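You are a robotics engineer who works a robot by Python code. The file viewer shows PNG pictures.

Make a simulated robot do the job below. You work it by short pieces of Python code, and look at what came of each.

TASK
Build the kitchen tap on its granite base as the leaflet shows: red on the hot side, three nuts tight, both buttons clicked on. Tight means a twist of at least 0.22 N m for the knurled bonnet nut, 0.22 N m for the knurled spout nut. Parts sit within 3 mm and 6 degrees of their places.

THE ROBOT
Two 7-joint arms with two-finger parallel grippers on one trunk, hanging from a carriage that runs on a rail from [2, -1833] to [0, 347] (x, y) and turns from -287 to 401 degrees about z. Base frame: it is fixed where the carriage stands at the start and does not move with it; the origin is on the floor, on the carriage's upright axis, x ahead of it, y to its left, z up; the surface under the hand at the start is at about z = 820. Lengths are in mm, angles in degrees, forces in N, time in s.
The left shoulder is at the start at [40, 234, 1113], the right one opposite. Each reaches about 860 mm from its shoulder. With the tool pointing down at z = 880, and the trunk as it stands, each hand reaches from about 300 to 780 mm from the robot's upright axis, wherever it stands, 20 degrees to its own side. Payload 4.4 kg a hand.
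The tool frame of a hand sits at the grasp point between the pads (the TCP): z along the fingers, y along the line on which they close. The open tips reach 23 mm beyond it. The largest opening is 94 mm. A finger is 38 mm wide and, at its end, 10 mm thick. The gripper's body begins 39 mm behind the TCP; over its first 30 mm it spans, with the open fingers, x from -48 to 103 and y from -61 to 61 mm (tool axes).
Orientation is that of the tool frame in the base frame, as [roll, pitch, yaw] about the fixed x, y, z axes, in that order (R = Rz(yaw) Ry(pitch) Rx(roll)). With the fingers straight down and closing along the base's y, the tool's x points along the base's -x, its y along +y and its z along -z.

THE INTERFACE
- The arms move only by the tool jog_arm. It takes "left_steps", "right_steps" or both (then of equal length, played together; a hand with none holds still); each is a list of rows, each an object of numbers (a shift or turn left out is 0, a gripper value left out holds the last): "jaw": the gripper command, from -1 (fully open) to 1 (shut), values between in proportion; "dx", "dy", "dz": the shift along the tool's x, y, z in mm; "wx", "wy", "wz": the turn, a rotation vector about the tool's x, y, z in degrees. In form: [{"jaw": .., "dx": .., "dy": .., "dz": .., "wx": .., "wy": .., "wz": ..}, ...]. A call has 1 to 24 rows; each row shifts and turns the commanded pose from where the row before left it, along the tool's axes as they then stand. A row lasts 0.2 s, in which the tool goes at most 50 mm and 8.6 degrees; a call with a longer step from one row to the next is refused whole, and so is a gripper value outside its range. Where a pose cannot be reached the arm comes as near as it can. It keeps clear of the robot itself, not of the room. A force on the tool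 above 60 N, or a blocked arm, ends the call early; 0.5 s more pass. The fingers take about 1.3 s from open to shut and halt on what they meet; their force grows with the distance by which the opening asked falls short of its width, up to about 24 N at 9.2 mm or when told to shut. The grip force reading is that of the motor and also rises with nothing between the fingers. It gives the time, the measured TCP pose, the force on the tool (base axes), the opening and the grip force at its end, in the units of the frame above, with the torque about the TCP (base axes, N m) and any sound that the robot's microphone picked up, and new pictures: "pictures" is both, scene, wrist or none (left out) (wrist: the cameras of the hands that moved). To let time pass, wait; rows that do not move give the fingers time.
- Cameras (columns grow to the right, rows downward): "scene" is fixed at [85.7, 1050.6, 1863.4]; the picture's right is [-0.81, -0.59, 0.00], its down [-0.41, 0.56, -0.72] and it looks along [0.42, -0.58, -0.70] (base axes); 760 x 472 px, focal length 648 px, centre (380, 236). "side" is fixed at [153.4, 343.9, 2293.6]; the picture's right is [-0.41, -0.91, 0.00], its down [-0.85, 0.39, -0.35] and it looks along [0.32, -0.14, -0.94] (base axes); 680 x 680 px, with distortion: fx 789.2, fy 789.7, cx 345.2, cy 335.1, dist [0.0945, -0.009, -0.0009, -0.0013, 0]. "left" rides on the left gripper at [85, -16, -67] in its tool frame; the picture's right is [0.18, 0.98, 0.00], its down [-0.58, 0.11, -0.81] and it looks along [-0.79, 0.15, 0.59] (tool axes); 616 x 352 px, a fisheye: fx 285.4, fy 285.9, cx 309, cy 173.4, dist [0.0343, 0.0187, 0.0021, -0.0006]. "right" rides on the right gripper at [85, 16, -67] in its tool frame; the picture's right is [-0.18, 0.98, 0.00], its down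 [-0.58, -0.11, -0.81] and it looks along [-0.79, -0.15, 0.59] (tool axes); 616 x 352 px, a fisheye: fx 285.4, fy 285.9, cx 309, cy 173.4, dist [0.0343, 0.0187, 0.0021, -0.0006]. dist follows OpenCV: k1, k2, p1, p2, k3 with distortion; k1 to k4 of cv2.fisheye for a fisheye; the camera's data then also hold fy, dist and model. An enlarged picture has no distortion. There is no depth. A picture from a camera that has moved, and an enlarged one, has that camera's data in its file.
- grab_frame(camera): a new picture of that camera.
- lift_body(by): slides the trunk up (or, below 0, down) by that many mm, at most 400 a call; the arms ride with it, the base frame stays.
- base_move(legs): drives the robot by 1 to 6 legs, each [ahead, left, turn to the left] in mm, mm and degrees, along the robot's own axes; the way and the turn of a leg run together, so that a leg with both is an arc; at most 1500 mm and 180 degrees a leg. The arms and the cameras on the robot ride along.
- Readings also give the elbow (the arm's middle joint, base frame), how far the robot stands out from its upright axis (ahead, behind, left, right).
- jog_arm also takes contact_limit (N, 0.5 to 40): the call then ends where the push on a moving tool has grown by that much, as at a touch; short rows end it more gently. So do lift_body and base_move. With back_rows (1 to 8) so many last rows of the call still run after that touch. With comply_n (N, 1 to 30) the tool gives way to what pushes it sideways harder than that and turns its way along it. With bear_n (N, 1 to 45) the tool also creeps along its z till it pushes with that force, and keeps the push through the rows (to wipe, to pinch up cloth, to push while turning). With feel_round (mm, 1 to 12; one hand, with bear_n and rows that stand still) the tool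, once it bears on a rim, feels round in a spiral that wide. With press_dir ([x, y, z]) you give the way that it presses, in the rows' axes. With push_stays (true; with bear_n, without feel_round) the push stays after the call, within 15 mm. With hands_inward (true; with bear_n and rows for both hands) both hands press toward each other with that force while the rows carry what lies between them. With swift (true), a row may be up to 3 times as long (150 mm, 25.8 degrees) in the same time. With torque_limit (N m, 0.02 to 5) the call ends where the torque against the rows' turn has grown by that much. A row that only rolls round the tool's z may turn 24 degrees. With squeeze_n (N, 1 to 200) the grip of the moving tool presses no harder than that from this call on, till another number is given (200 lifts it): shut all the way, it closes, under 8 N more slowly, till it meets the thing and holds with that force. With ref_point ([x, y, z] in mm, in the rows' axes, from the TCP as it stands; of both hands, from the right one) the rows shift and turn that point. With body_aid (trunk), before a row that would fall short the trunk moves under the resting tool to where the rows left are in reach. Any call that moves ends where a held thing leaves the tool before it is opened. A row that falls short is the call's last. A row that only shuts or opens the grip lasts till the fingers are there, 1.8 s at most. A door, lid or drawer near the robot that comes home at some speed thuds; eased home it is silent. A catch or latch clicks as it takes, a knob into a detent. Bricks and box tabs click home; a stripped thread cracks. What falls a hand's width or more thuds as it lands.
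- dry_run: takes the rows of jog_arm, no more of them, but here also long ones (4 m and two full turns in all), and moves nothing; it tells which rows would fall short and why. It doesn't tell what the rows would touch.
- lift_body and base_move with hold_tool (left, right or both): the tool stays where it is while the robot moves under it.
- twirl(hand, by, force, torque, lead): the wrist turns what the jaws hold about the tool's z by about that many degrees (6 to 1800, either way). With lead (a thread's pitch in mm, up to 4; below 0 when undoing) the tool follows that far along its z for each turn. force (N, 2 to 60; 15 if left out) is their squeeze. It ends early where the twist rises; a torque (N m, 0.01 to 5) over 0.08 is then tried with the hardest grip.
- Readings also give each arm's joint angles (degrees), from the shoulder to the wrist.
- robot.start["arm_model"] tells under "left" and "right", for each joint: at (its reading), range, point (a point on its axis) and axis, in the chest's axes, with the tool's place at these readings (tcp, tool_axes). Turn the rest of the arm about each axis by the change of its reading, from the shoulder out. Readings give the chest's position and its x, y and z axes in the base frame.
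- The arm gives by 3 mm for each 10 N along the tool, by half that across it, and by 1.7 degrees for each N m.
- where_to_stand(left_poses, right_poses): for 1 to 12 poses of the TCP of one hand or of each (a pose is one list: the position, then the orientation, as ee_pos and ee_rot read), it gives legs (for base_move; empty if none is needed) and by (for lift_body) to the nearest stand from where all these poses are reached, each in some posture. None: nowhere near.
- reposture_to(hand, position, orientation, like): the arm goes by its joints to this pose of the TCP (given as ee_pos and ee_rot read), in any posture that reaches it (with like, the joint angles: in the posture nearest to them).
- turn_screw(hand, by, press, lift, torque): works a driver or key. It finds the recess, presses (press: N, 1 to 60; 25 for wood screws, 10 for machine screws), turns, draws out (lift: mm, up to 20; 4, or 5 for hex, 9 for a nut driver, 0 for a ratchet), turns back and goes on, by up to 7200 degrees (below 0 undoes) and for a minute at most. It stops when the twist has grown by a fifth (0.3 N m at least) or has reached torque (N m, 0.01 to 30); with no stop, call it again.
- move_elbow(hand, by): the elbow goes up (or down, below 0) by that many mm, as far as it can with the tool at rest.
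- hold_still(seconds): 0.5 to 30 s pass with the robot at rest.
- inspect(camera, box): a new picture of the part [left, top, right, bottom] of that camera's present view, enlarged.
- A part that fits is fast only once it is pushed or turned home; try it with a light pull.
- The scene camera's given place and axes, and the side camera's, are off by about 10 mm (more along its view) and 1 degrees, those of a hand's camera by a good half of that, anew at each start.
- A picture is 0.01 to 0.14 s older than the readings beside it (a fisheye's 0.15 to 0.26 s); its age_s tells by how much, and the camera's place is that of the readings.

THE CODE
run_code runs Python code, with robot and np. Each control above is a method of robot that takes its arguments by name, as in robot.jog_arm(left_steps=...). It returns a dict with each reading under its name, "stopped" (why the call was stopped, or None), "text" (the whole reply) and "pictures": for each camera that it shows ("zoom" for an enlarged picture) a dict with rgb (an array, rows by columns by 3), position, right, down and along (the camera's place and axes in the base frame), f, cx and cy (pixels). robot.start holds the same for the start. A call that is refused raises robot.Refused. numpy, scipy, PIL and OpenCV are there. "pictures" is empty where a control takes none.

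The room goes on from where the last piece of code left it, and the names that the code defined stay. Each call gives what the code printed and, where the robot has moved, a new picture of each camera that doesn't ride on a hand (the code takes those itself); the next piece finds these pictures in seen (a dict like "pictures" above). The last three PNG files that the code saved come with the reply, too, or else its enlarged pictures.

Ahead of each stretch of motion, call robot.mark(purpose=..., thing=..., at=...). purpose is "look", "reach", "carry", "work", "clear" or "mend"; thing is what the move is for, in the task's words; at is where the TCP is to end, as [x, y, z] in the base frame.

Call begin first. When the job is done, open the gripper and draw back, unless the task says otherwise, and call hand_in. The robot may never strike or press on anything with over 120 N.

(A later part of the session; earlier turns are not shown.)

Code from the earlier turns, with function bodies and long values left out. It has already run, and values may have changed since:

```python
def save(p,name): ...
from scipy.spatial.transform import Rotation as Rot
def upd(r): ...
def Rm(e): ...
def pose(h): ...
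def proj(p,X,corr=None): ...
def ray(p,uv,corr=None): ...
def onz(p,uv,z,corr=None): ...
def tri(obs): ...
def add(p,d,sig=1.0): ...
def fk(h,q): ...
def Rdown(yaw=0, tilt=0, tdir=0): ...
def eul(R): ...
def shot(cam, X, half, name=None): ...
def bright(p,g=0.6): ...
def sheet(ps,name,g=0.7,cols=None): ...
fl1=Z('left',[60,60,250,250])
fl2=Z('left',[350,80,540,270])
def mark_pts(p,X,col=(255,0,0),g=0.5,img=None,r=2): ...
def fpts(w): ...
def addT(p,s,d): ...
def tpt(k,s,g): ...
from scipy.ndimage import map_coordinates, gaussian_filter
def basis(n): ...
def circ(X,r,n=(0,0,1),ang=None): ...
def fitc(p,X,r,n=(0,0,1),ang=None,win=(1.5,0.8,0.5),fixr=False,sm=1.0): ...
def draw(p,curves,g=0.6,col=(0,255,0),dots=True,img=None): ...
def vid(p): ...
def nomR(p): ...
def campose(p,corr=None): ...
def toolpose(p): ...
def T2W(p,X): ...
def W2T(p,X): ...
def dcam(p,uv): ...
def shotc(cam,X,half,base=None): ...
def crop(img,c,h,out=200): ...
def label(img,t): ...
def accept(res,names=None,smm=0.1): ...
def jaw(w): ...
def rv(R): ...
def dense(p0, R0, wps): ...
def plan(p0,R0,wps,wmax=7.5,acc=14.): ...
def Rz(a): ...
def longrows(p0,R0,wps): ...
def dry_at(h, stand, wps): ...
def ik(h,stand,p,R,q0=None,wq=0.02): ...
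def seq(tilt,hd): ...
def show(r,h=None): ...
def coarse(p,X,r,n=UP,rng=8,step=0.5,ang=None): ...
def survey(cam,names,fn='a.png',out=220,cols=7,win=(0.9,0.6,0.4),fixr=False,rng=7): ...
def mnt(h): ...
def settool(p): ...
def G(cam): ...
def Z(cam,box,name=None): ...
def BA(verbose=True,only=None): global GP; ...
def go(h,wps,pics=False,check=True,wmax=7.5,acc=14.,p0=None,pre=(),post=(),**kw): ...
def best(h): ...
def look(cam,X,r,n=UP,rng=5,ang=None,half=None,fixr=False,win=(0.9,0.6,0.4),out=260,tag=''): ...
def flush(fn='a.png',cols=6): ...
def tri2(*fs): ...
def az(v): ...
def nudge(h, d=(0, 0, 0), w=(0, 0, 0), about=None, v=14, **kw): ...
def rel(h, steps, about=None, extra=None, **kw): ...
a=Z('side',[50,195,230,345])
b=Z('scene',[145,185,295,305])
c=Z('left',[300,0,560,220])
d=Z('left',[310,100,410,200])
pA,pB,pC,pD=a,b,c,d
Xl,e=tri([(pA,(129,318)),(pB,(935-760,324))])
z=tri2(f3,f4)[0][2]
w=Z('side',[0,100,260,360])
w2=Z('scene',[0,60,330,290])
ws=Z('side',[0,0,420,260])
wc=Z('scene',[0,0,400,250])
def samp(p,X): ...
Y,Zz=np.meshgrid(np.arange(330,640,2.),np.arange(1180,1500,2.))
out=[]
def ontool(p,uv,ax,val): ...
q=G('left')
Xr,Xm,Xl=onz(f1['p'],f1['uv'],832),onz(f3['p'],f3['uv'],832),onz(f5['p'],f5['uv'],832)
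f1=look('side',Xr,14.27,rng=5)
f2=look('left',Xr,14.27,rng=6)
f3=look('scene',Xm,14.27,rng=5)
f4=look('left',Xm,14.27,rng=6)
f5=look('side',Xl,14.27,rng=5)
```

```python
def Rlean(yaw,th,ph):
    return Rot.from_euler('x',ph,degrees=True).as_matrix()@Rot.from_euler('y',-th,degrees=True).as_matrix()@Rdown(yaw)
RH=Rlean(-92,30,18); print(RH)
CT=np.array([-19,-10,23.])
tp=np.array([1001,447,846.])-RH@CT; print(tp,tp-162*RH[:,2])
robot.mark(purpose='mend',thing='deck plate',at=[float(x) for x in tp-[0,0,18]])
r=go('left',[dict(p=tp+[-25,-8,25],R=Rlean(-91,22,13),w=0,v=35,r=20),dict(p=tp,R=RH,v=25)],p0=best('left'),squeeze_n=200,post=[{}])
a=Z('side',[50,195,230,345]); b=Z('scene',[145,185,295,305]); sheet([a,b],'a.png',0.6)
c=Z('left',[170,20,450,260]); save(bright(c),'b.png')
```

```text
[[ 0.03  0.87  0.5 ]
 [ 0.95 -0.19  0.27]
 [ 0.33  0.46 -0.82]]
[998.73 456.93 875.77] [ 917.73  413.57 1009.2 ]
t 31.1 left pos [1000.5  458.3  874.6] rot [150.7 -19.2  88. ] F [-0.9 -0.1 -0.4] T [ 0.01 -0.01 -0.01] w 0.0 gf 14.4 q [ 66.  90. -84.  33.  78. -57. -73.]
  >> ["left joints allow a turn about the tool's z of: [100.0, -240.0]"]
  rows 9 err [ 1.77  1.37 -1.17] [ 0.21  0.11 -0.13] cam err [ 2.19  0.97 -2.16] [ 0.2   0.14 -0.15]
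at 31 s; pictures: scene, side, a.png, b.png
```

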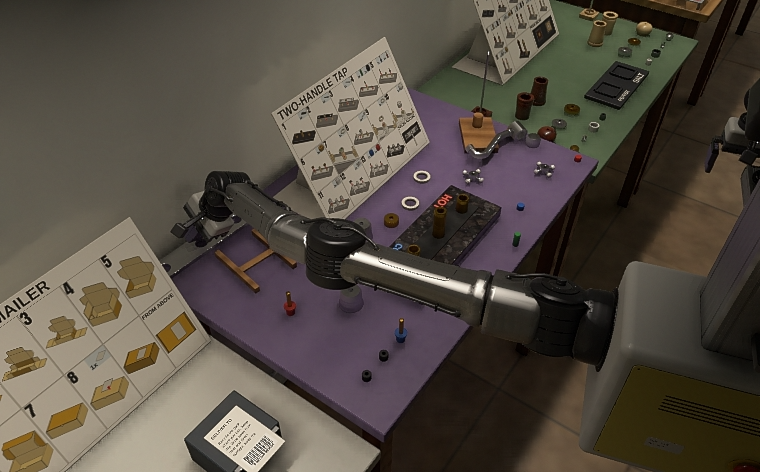

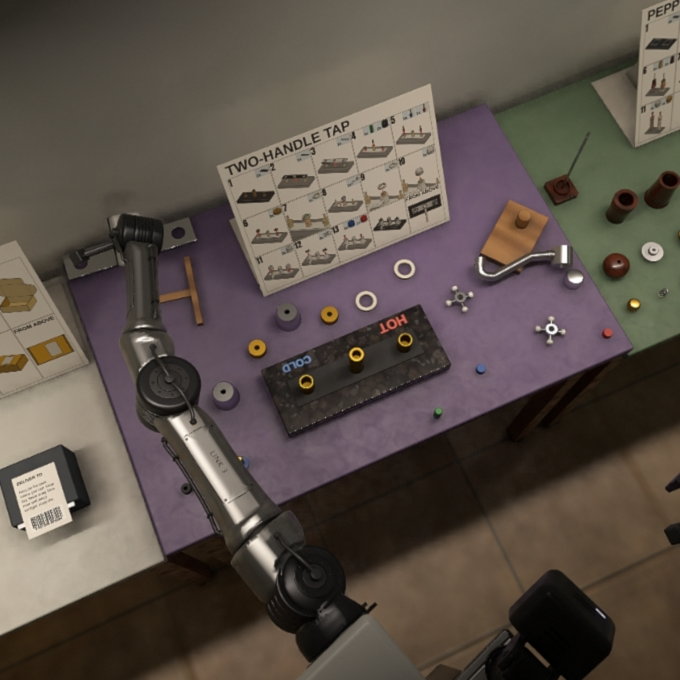

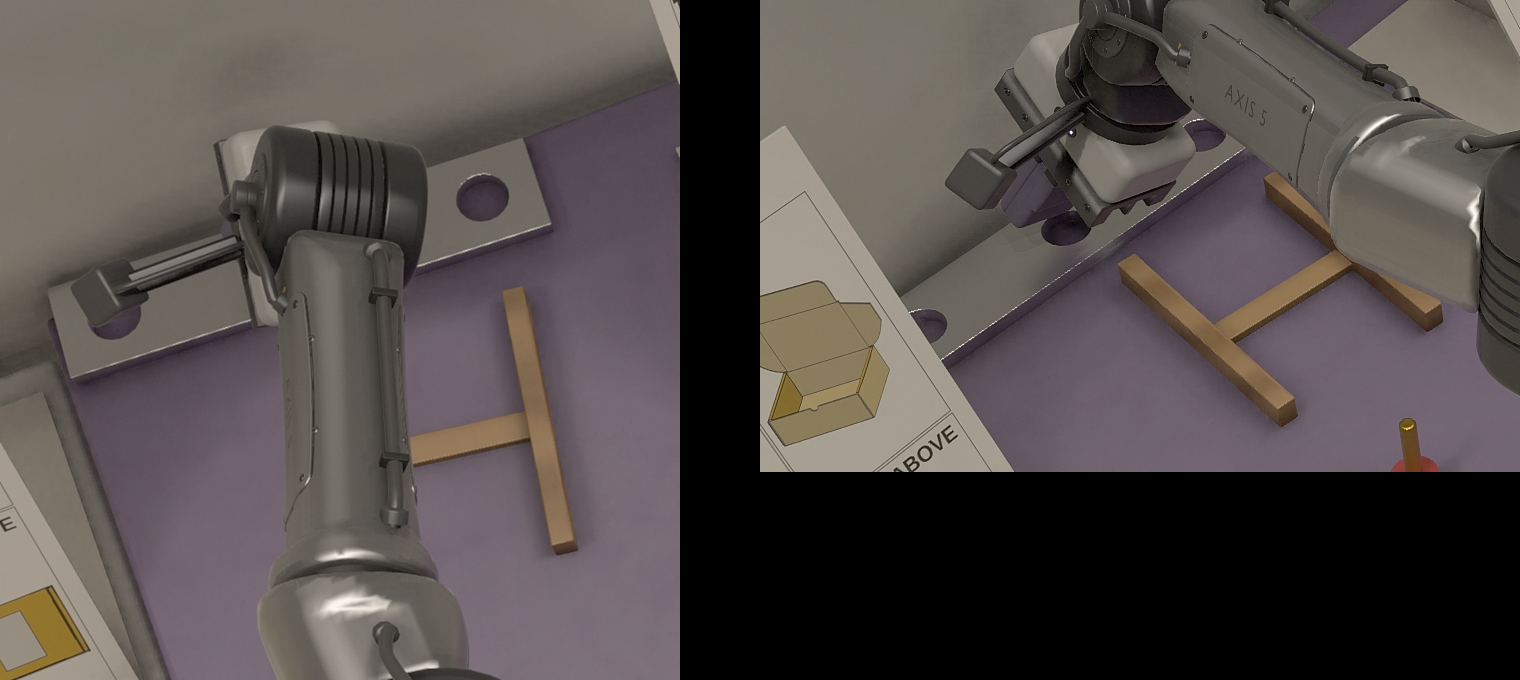

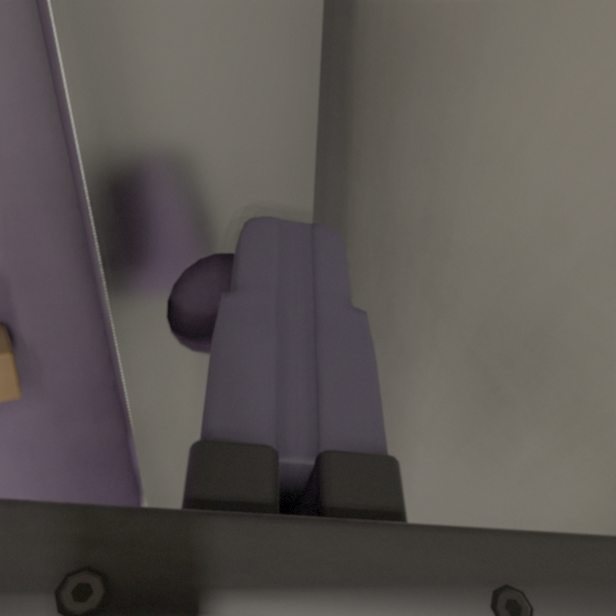

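```python
f1=look('side',f1['X'],14.27,rng=4);f3=look('scene',f3['X'],14.27,rng=4);f4=look('left',[1006.5,450,832],14.27,rng=3,ang=np.arange(100,260,4),fixr=True);f5=look('side',f5['X'],14.27,rng=4); flush()
for f in(f1,f3,f4,f5): print(f['X'],f['r'],f['e'])
print(ontool(c,[(240,228),(343,235),(221,293),(367,312)],0,19))
t,R=best('left'); print(t+R@CT)
```

```text
[999.86 348.48 832.  ] 14.267400580271833 0.04983082804330864
[1005.85  451.16  832.  ] 14.222678292926952 0.06217419843030085
[1006.65  451.75  832.  ] 14.27 0.072688845274175
[1013.04  550.85  832.  ] 14.216594356801762 0.06838299366606557
[[ 19.   -10.48  17.6 ]
 [ 19.     8.88  20.05]
 [ 19.   -12.52   0.36]
 [ 19.    11.88   0.25]]
[1002.89  448.27  844.29]
at 31 s; pictures: a.png
```

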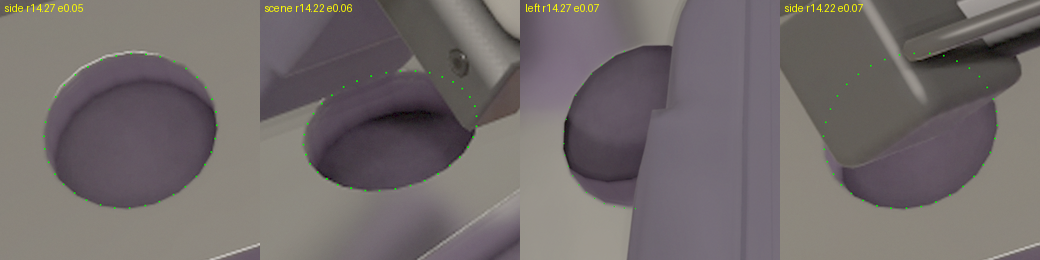

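```python
r=rel('left',[(-1.8,-1.8,-8),(0,0,-5),(0,0,-3),(0,0,-2.5),(0,0,-1.5)],contact_limit=2.5)
t,R=best('left'); print(t+R@CT)
b=shot('scene',[1000,450,835],45); c=Z('left',[170,20,450,260]); sheet([b,c],'a.png',0.6)
```

```text
t 32.5 left pos [998.7 457.  855.8] rot [150.7 -19.1  88. ] F [ 0.7  0.2 -0.4] T [-0.02 -0.03  0.01] w 0.0 gf 14.6 q [ 63.  90. -86.  33.  82. -54. -71.]
  >> ["left joints allow a turn about the tool's z of: [100.0, -240.0]"]
  err [-0.24  0.78  1.32] [-0.07  0.    0.01]
[1000.85  447.22  825.63]
at 33 s; pictures: scene, side, a.png
```

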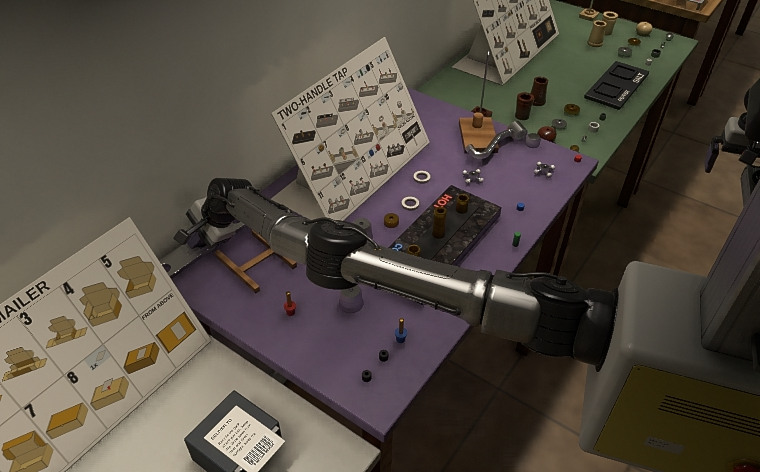

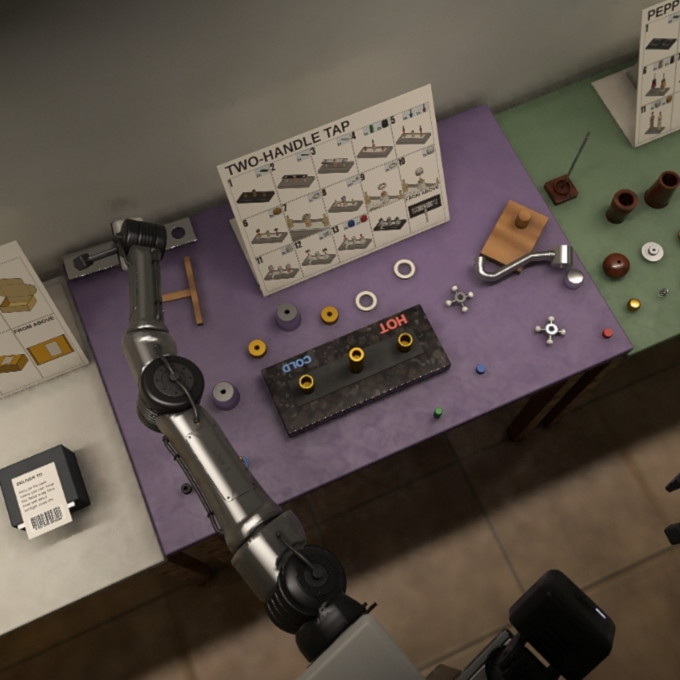

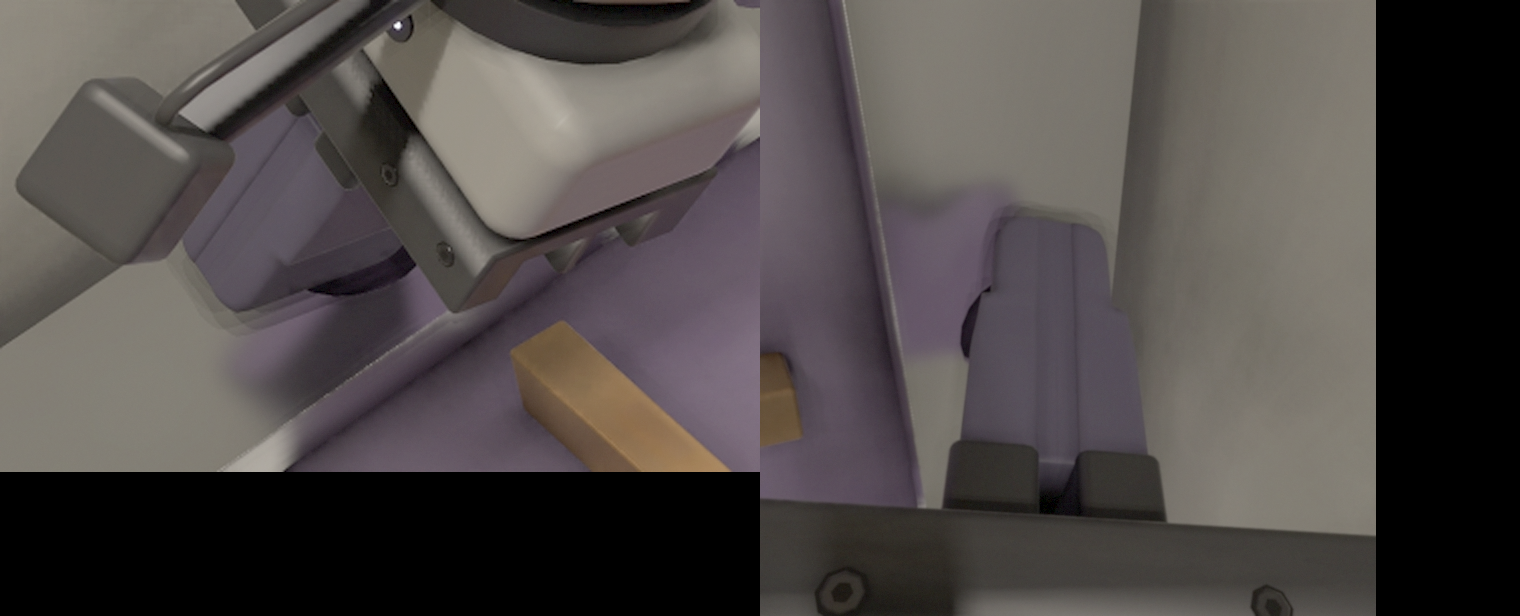

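```python
t,R=best('left')
robot.mark(purpose='mend',thing='deck plate',at=[float(t[0]-64),float(t[1]),float(t[2]-0.7)])
r=rel('left',[(-4,0,-0.7)]+[(-10,0,0)]*6,contact_limit=10)
t,R=best('left'); print(t+R@CT)
a=Z('side',[50,195,230,345]); b=Z('scene',[145,185,295,305]); sheet([a,b],'a.png',0.6)
```

```text
t 34.6 left pos [974.  458.2 854.9] rot [150.4 -18.9  88.4] F [-0.6  0.   0.3] T [0. 0. 0.] w 0.0 gf 14.3 q [ 62.  97. -87.  50.  77. -54. -60.]
STOPPED stopped in row 5 (left hand): the force on the tool changed by as much as was asked; the commanded pose now lies on the row's line, as far along as the tool got
  >> ["left joints allow a turn about the tool's z of: [110.0, -230.0]", "stopped in row 5 (left hand): the force on the tool changed by as much as was asked; the commanded pose now lies on the row's line, as far along as the tool got"]
  err [39.2  -0.14  0.46] [-0.26 -0.36  0.24]
[976.29 446.96 825.44]
at 35 s; pictures: scene, side, a.png
```

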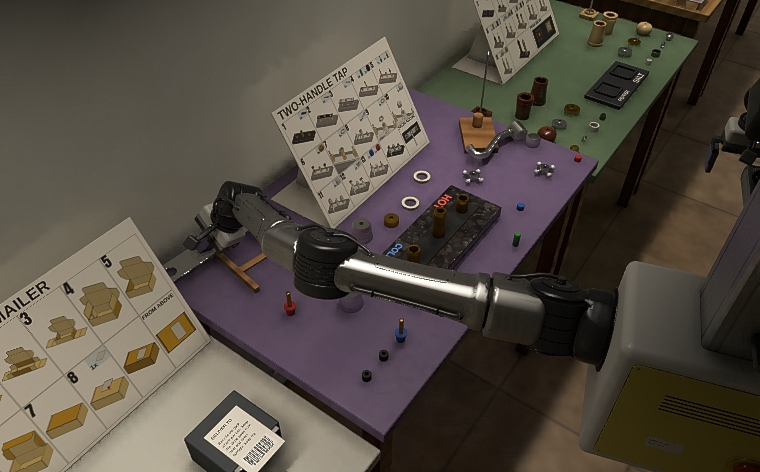

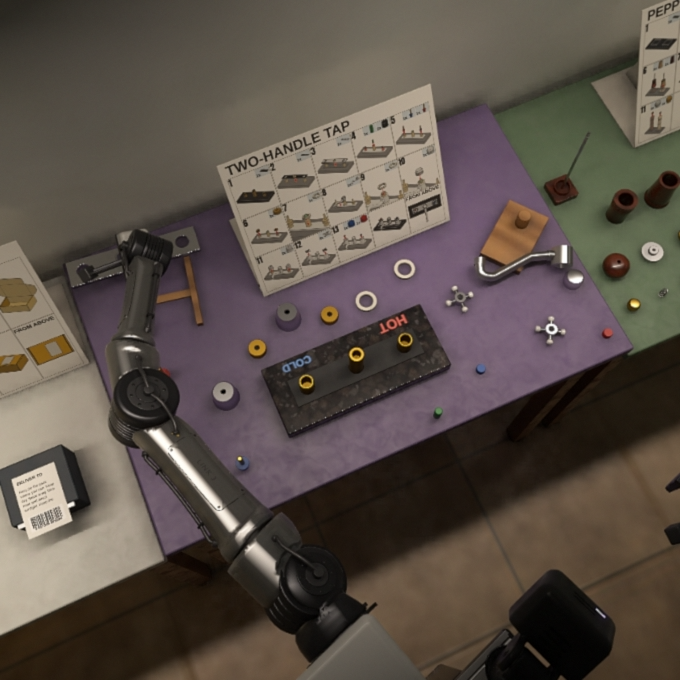

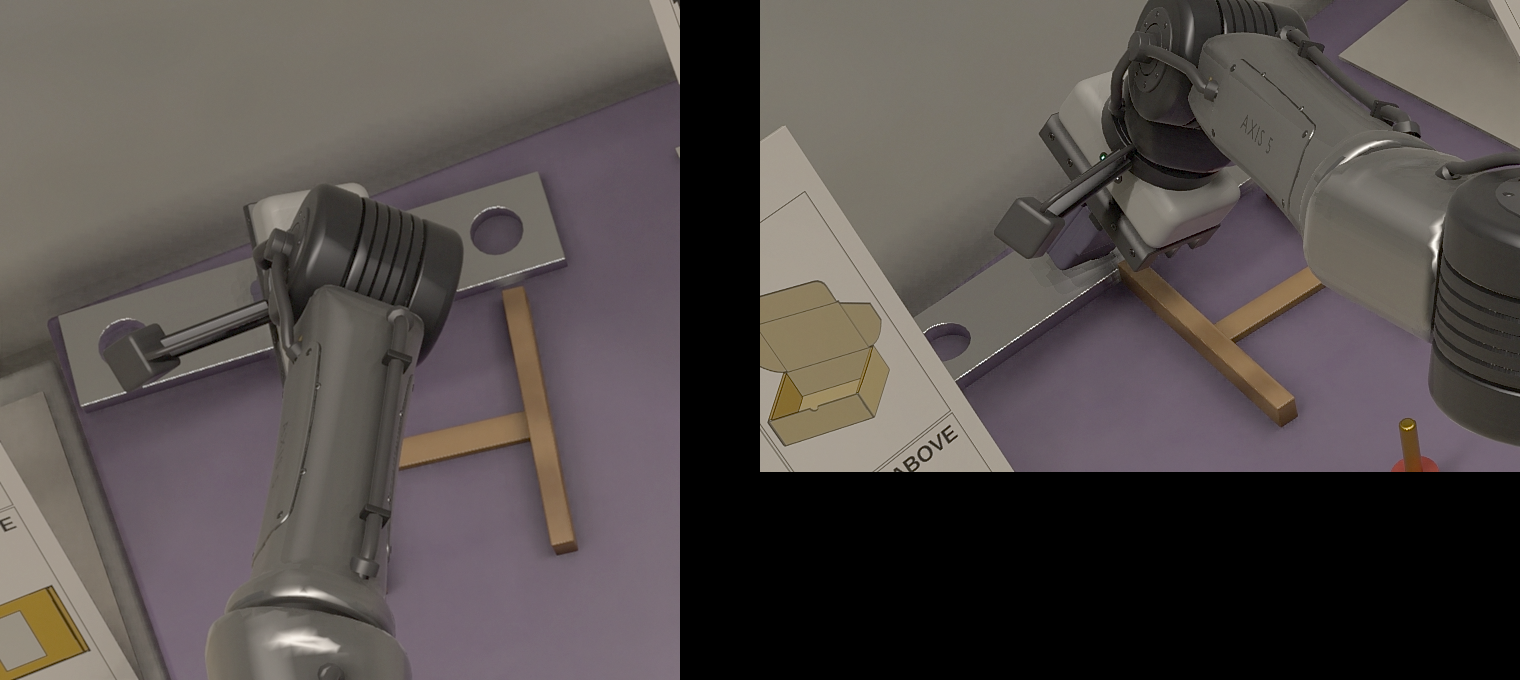

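```python
g1=look('side',[978,350,831],14.27,rng=7); g2=look('scene',[993,552,831],14.27,rng=7); flush('b.png'); print(g1['X'],g1['e'],g2['X'],g2['e'])
Xr=g1['X']; ax=g2['X']-Xr; ax/=np.linalg.norm(ax); print(az(ax))
yaw=az(ax)-90; R2=Rdown(yaw,33,yaw); C2=np.array([19,0,23.])
cen=Xr+50.8*ax; e_=np.array([ax[1],-ax[0],0]); tp=cen-2.4*e_+[0,0,14]-R2@C2; print(tp)
t,R=best('left')
robot.mark(purpose='mend',thing='deck plate',at=[float(x) for x in tp-[0,0,19]])
r=go('left',[dict(p=t+[2,0,22],v=14,r=12),dict(p=[962,425,900],R=Rdown(-50,30,5),w=86,v=30,r=25),dict(p=tp+[0,0,12],R=R2,v=30,r=8),dict(p=tp,v=15)],p0=(t,R),post=[{}])
a=Z('side',[50,195,230,345]); b=Z('scene',[145,185,295,305]); sheet([a,b],'a.png',0.6); save(bright(G('left')),'c.png')
```

```text
[978.44 348.33 831.  ] 0.05286873305192341 [994.98 551.45 831.  ] 0.07379538711893706
85.34286054128923
[983.57 398.88 874.64]
t 38.3 left pos [983.3 400.1 873.1] rot [-180.    32.6  175.3] F [-0.1  0.  -0.7] T [0.   0.   0.01] w 85.5 gf 0.0 q [ 67.  97. -86.  49.  92. -47.  24.]
  >> ["left joints allow a turn about the tool's z of: [190.0, -140.0]"]
  rows 18 err [-0.27  1.22 -1.54] [ 0.03  0.4  -0.04] cam err [-0.28 -0.26 -0.6 ] [ 0.11  0.23 -0.16]
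at 38 s; pictures: scene, side, b.png, a.png, c.png
```

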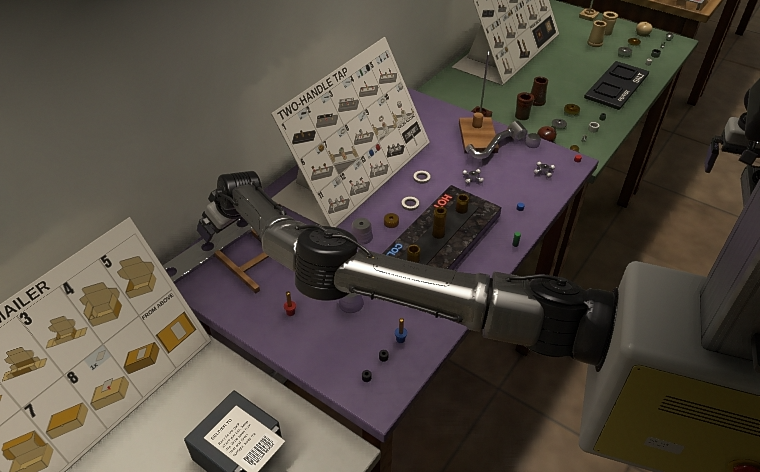

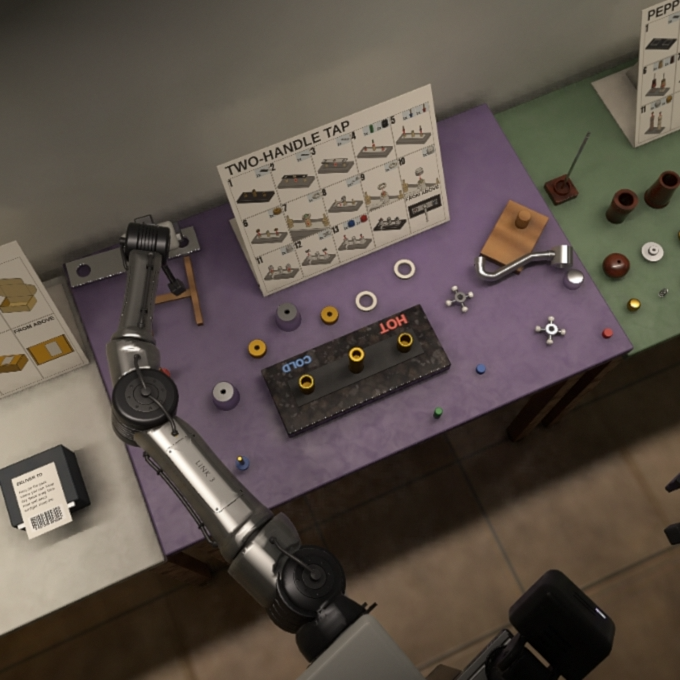

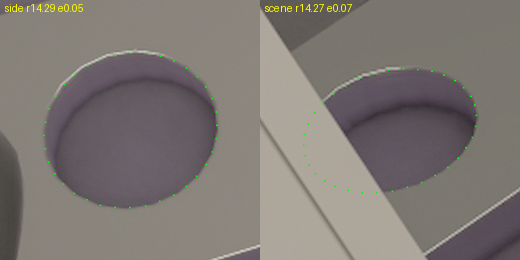

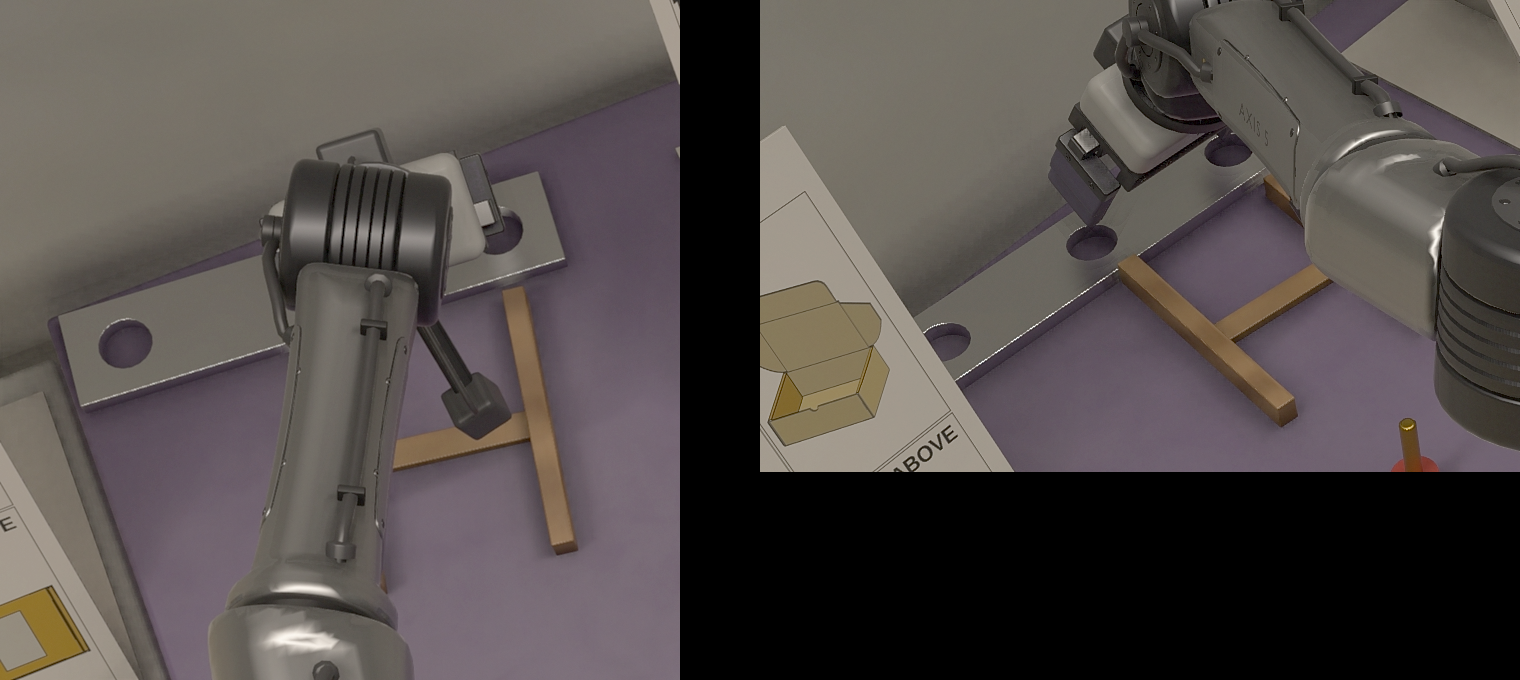

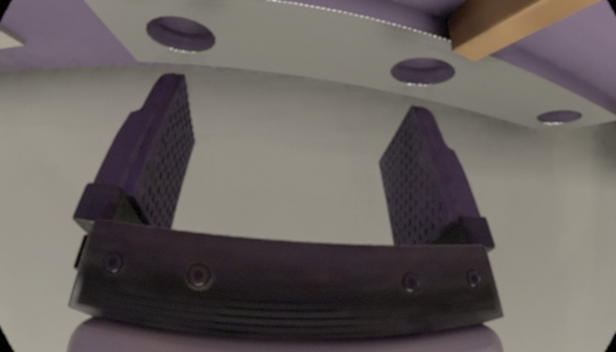

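```python
H=[Xr,Xr+101.6*ax,Xr+203.2*ax]
L=[look('left',h,14.27,rng=3) for h in H]; Cc=[look('scene',h,14.27,rng=3) for h in H]; S2=look('side',H[2],14.27,rng=3); flush(cols=7)
for f in L+Cc+[S2]: print(f['X'],round(f['r'],2),round(f['e'],2))
print(tri2(S2,Cc[2]),tri2(g1,Cc[0]))
p=L[0]['p']; print(T2W(p,[[19,-43,23],[19,43,23]]))
t,R=best('left'); print(t+np.array([[19,-43,23],[19,43,23]])@R.T)
```

```text
[974.59 351.48 831.  ] 14.01 0.14
[983.15 446.3  831.  ] 13.97 0.16
[991.57 547.27 831.  ] 14.32 0.1
[978.11 349.15 831.  ] 14.21 0.06
[986.58 450.25 831.  ] 14.25 0.06
[994.98 551.44 831.  ] 14.26 0.06
[995.33 550.58 831.  ] 14.29 0.05
(array([996.12, 550.78, 829.67]), array([0.03, 0.03])) (array([979.12, 348.34, 829.81]), array([0.01, 0.01]))
[[976.16 356.12 844.35]
 [983.39 441.81 844.49]]
[[976.17 356.83 843.92]
 [983.3  442.53 843.99]]
at 38 s; pictures: a.png
```

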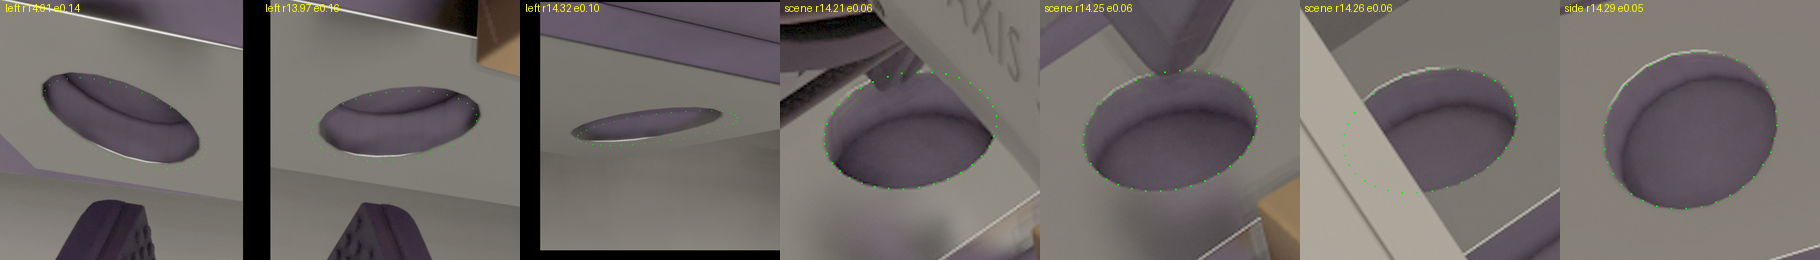

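```python
r=rel('left',[(1.2,-0.2,-7),(0,0,-6),(0,0,-4),(0,0,-2),(0,0,-1.2)],contact_limit=3)
t,R=best('left'); cz=(t+np.array([[19,-43,23],[19,43,23]])@R.T); print(cz)
if not r['stopped'] and cz[:,2].mean()<825.6:
    r=show(robot.jog_arm(left_steps=[{'jaw':1},{}],squeeze_n=200),'left')
b=shot('scene',[985,430,835],50); c=Z('left',[120,20,490,200]); sheet([b,c],'a.png',0.6)
```

```text
t 39.8 left pos [985.9 400.7 854.1] rot [179.9  32.6 175.1] F [ 0.9  0.6 -0.1] T [-0.01  0.02  0.06] w 85.5 gf 0.1 q [ 65.  96. -89.  47.  95. -44.  23.]
  >> ["left joints allow a turn about the tool's z of: [190.0, -150.0]"]
  err [0.4  0.96 0.02] [ 0.03  0.01 -0.06]
[[977.71 357.62 823.72]
 [984.94 443.31 823.83]]
t 41.0 left pos [985.9 400.6 854. ] rot [179.9  32.6 175.1] F [ 0.3  0.8 -0.5] T [0.03 0.01 0.03] w 72.8 gf 23.6 q [ 65.  96. -89.  47.  95. -44.  23.]
  >> ["left joints allow a turn about the tool's z of: [190.0, -150.0]"]
at 41 s; pictures: scene, side, a.png
```

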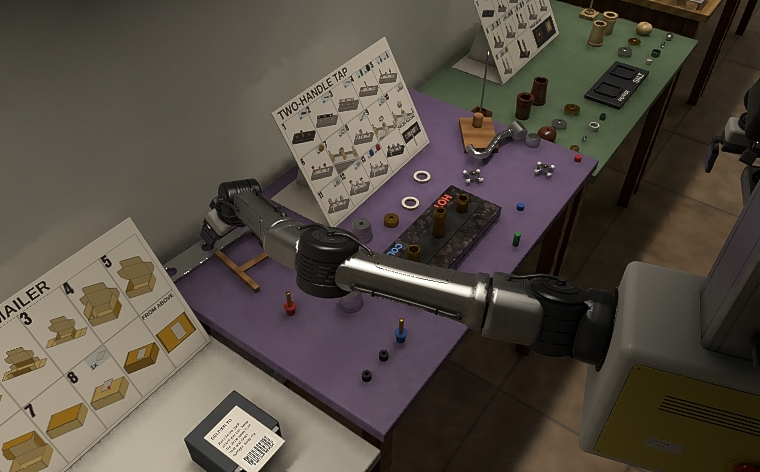

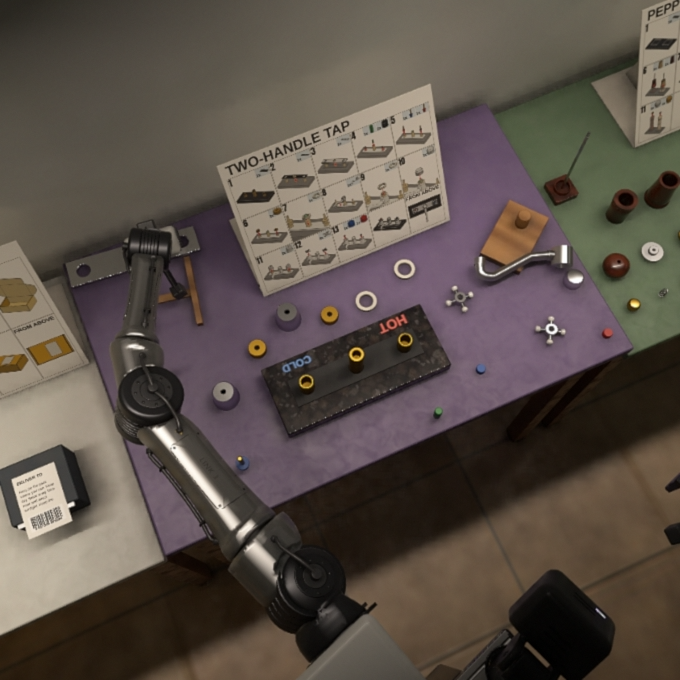

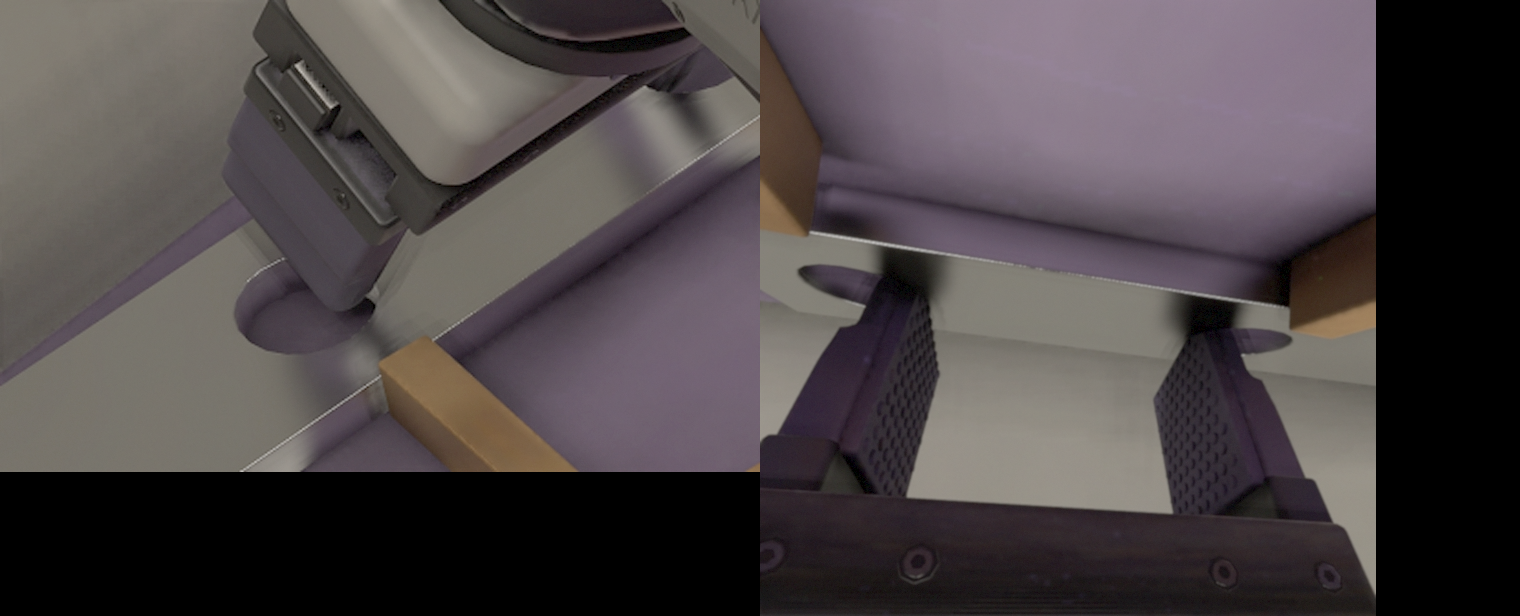

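```python
t,R=best('left')
robot.mark(purpose='mend',thing='deck plate',at=[float(t[0]+1.5),float(t[1]),float(t[2]+26)])
r=rel('left',[(1.0,0,2),(0.5,0,4),(0,0,6),(0,0,6),(0,0,5),(0,0,3),{},{}])
a=Z('side',[50,195,230,345]); b=Z('scene',[145,185,295,305]); sheet([a,b],'a.png',0.6); c=Z('left',[60,10,600,200]); save(bright(c),'b.png')
```

```text
t 42.7 left pos [984.7 401.2 877.7] rot [-179.7   32.7  175.3] F [-0.4 -0.1 -3.7] T [-0.13  0.02  0.  ] w 72.8 gf 24.0 q [ 67.  97. -85.  48.  92. -48.  23.]
  >> ["left joints allow a turn about the tool's z of: [190.0, -150.0]"]
  err [-1.44  0.81 -1.11] [-0.32 -0.07 -0.07]
at 43 s; pictures: scene, side, a.png, b.png
```

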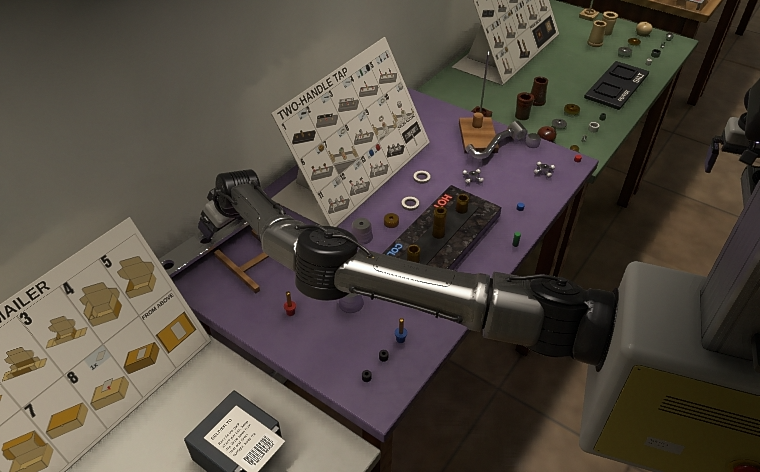

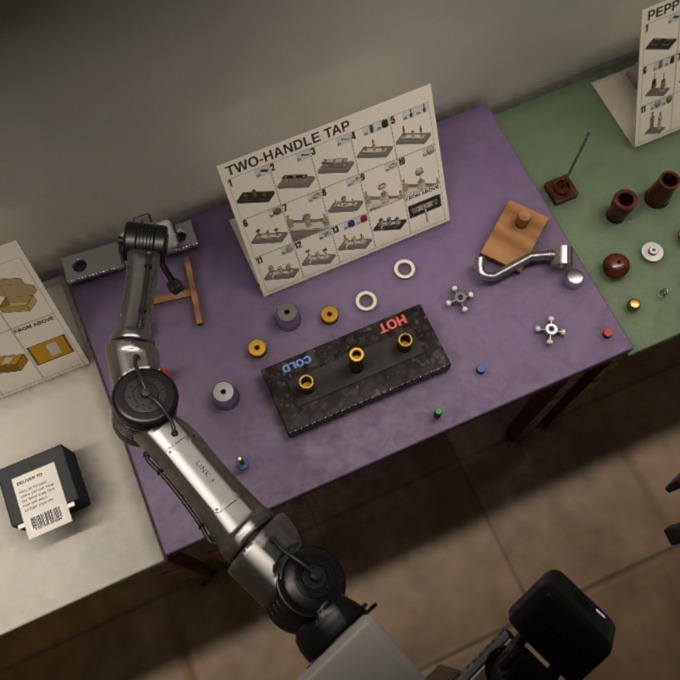

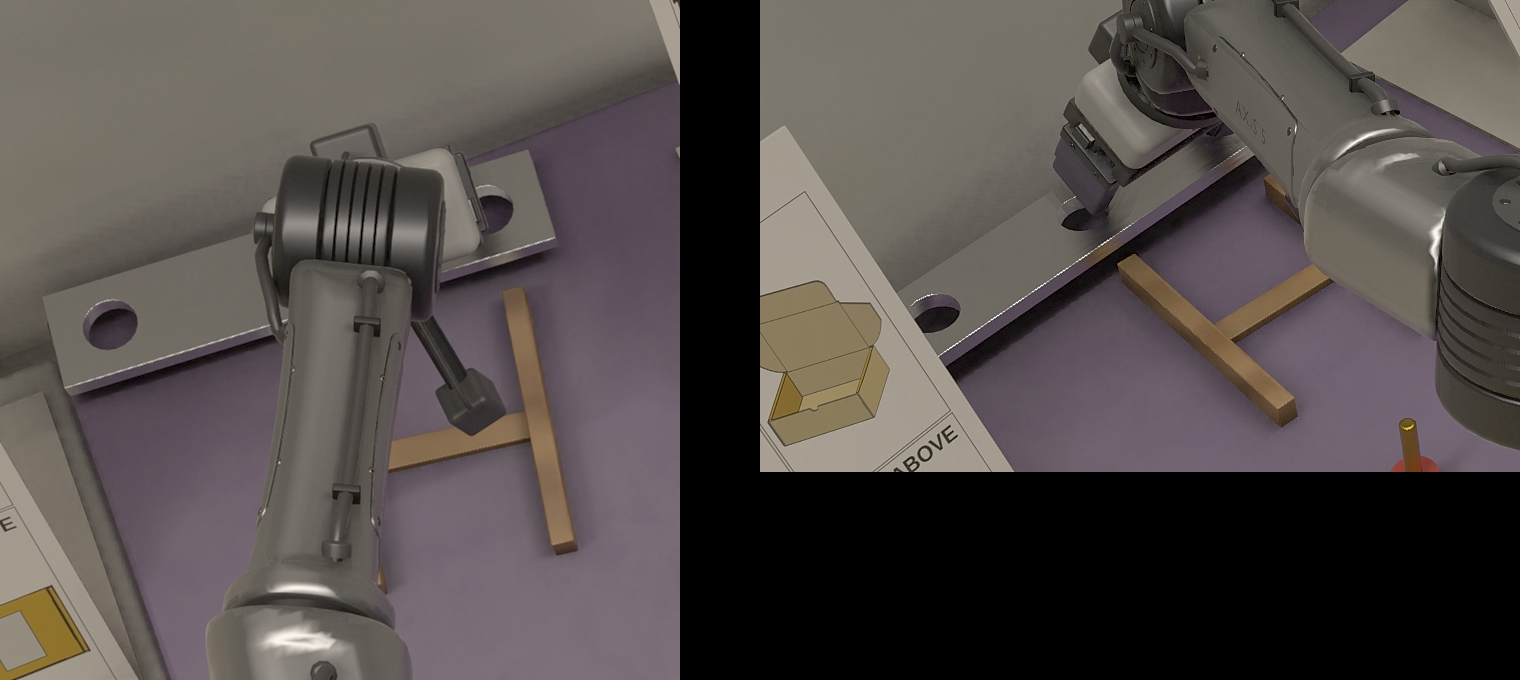

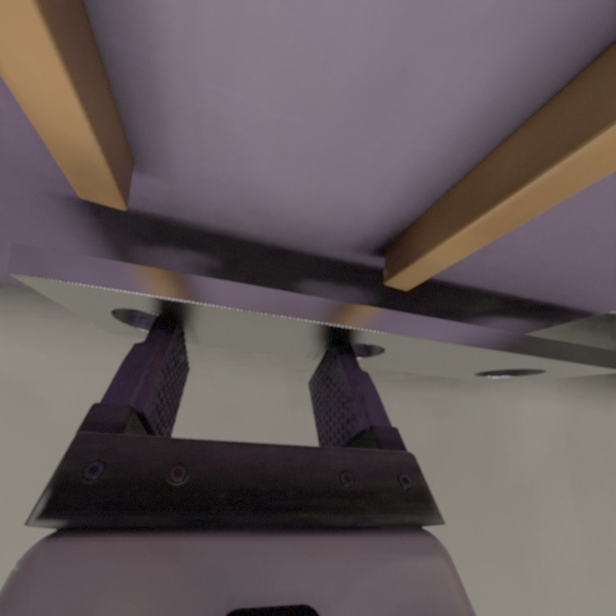

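```python
t,R=best('left')
robot.mark(purpose='mend',thing='deck plate',at=[float(t[0]-98),float(t[1]-11),float(t[2]-8)])
r=go('left',[dict(p=t+[-50,-5.5,3],v=22,r=30),dict(p=t+[-98,-11,-1],v=22)],p0=(t,R),acc=8)
r=rel('left',[(0,0,-4),(0,0,-3),(0,0,-2),(0,0,-2),(0,0,-1.5)],contact_limit=3.5)
a=Z('side',[60,215,240,365]); b=Z('scene',[165,195,315,315]); sheet([a,b],'a.png',0.6); c=Z('left',[60,10,600,200]); save(bright(c),'b.png')
```

```text
t 45.3 left pos [890.4 388.4 877.3] rot [-179.7   32.7  175.3] F [ 1.1 -0.4 -3.3] T [-0.16 -0.01 -0.03] w 72.8 gf 24.3 q [ 65. 112. -86.  82.  77. -48.  50.]
  >> ["left joints allow a turn about the tool's z of: [220.0, -120.0]"]
  rows 8 err [ 3.44 -1.43  0.11] [-0.02  0.06  0.03] cam err [ 3.26 -1.96  0.6 ] [ 0.07 -0.06 -0.03]
t 46.9 left pos [886.8 386.6 870.3] rot [-179.8   32.7  175.2] F [-0.5  0.3 -2.2] T [-0.09  0.02 -0.04] w 72.8 gf 23.9 q [ 65. 111. -87.  82.  76. -47.  51.]
STOPPED stopped in row 5 (left hand): the force on the tool changed by as much as was asked; the commanded pose now lies on the row's line, as far along as the tool got
  >> ["left joints allow a turn about the tool's z of: [220.0, -120.0]", "stopped in row 5 (left hand): the force on the tool changed by as much as was asked; the commanded pose now lies on the row's line, as far along as the tool got"]
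  err [-3.26 -1.14  5.09] [ 0.05  0.03 -0.02]
at 47 s; pictures: scene, side, a.png, b.png
```

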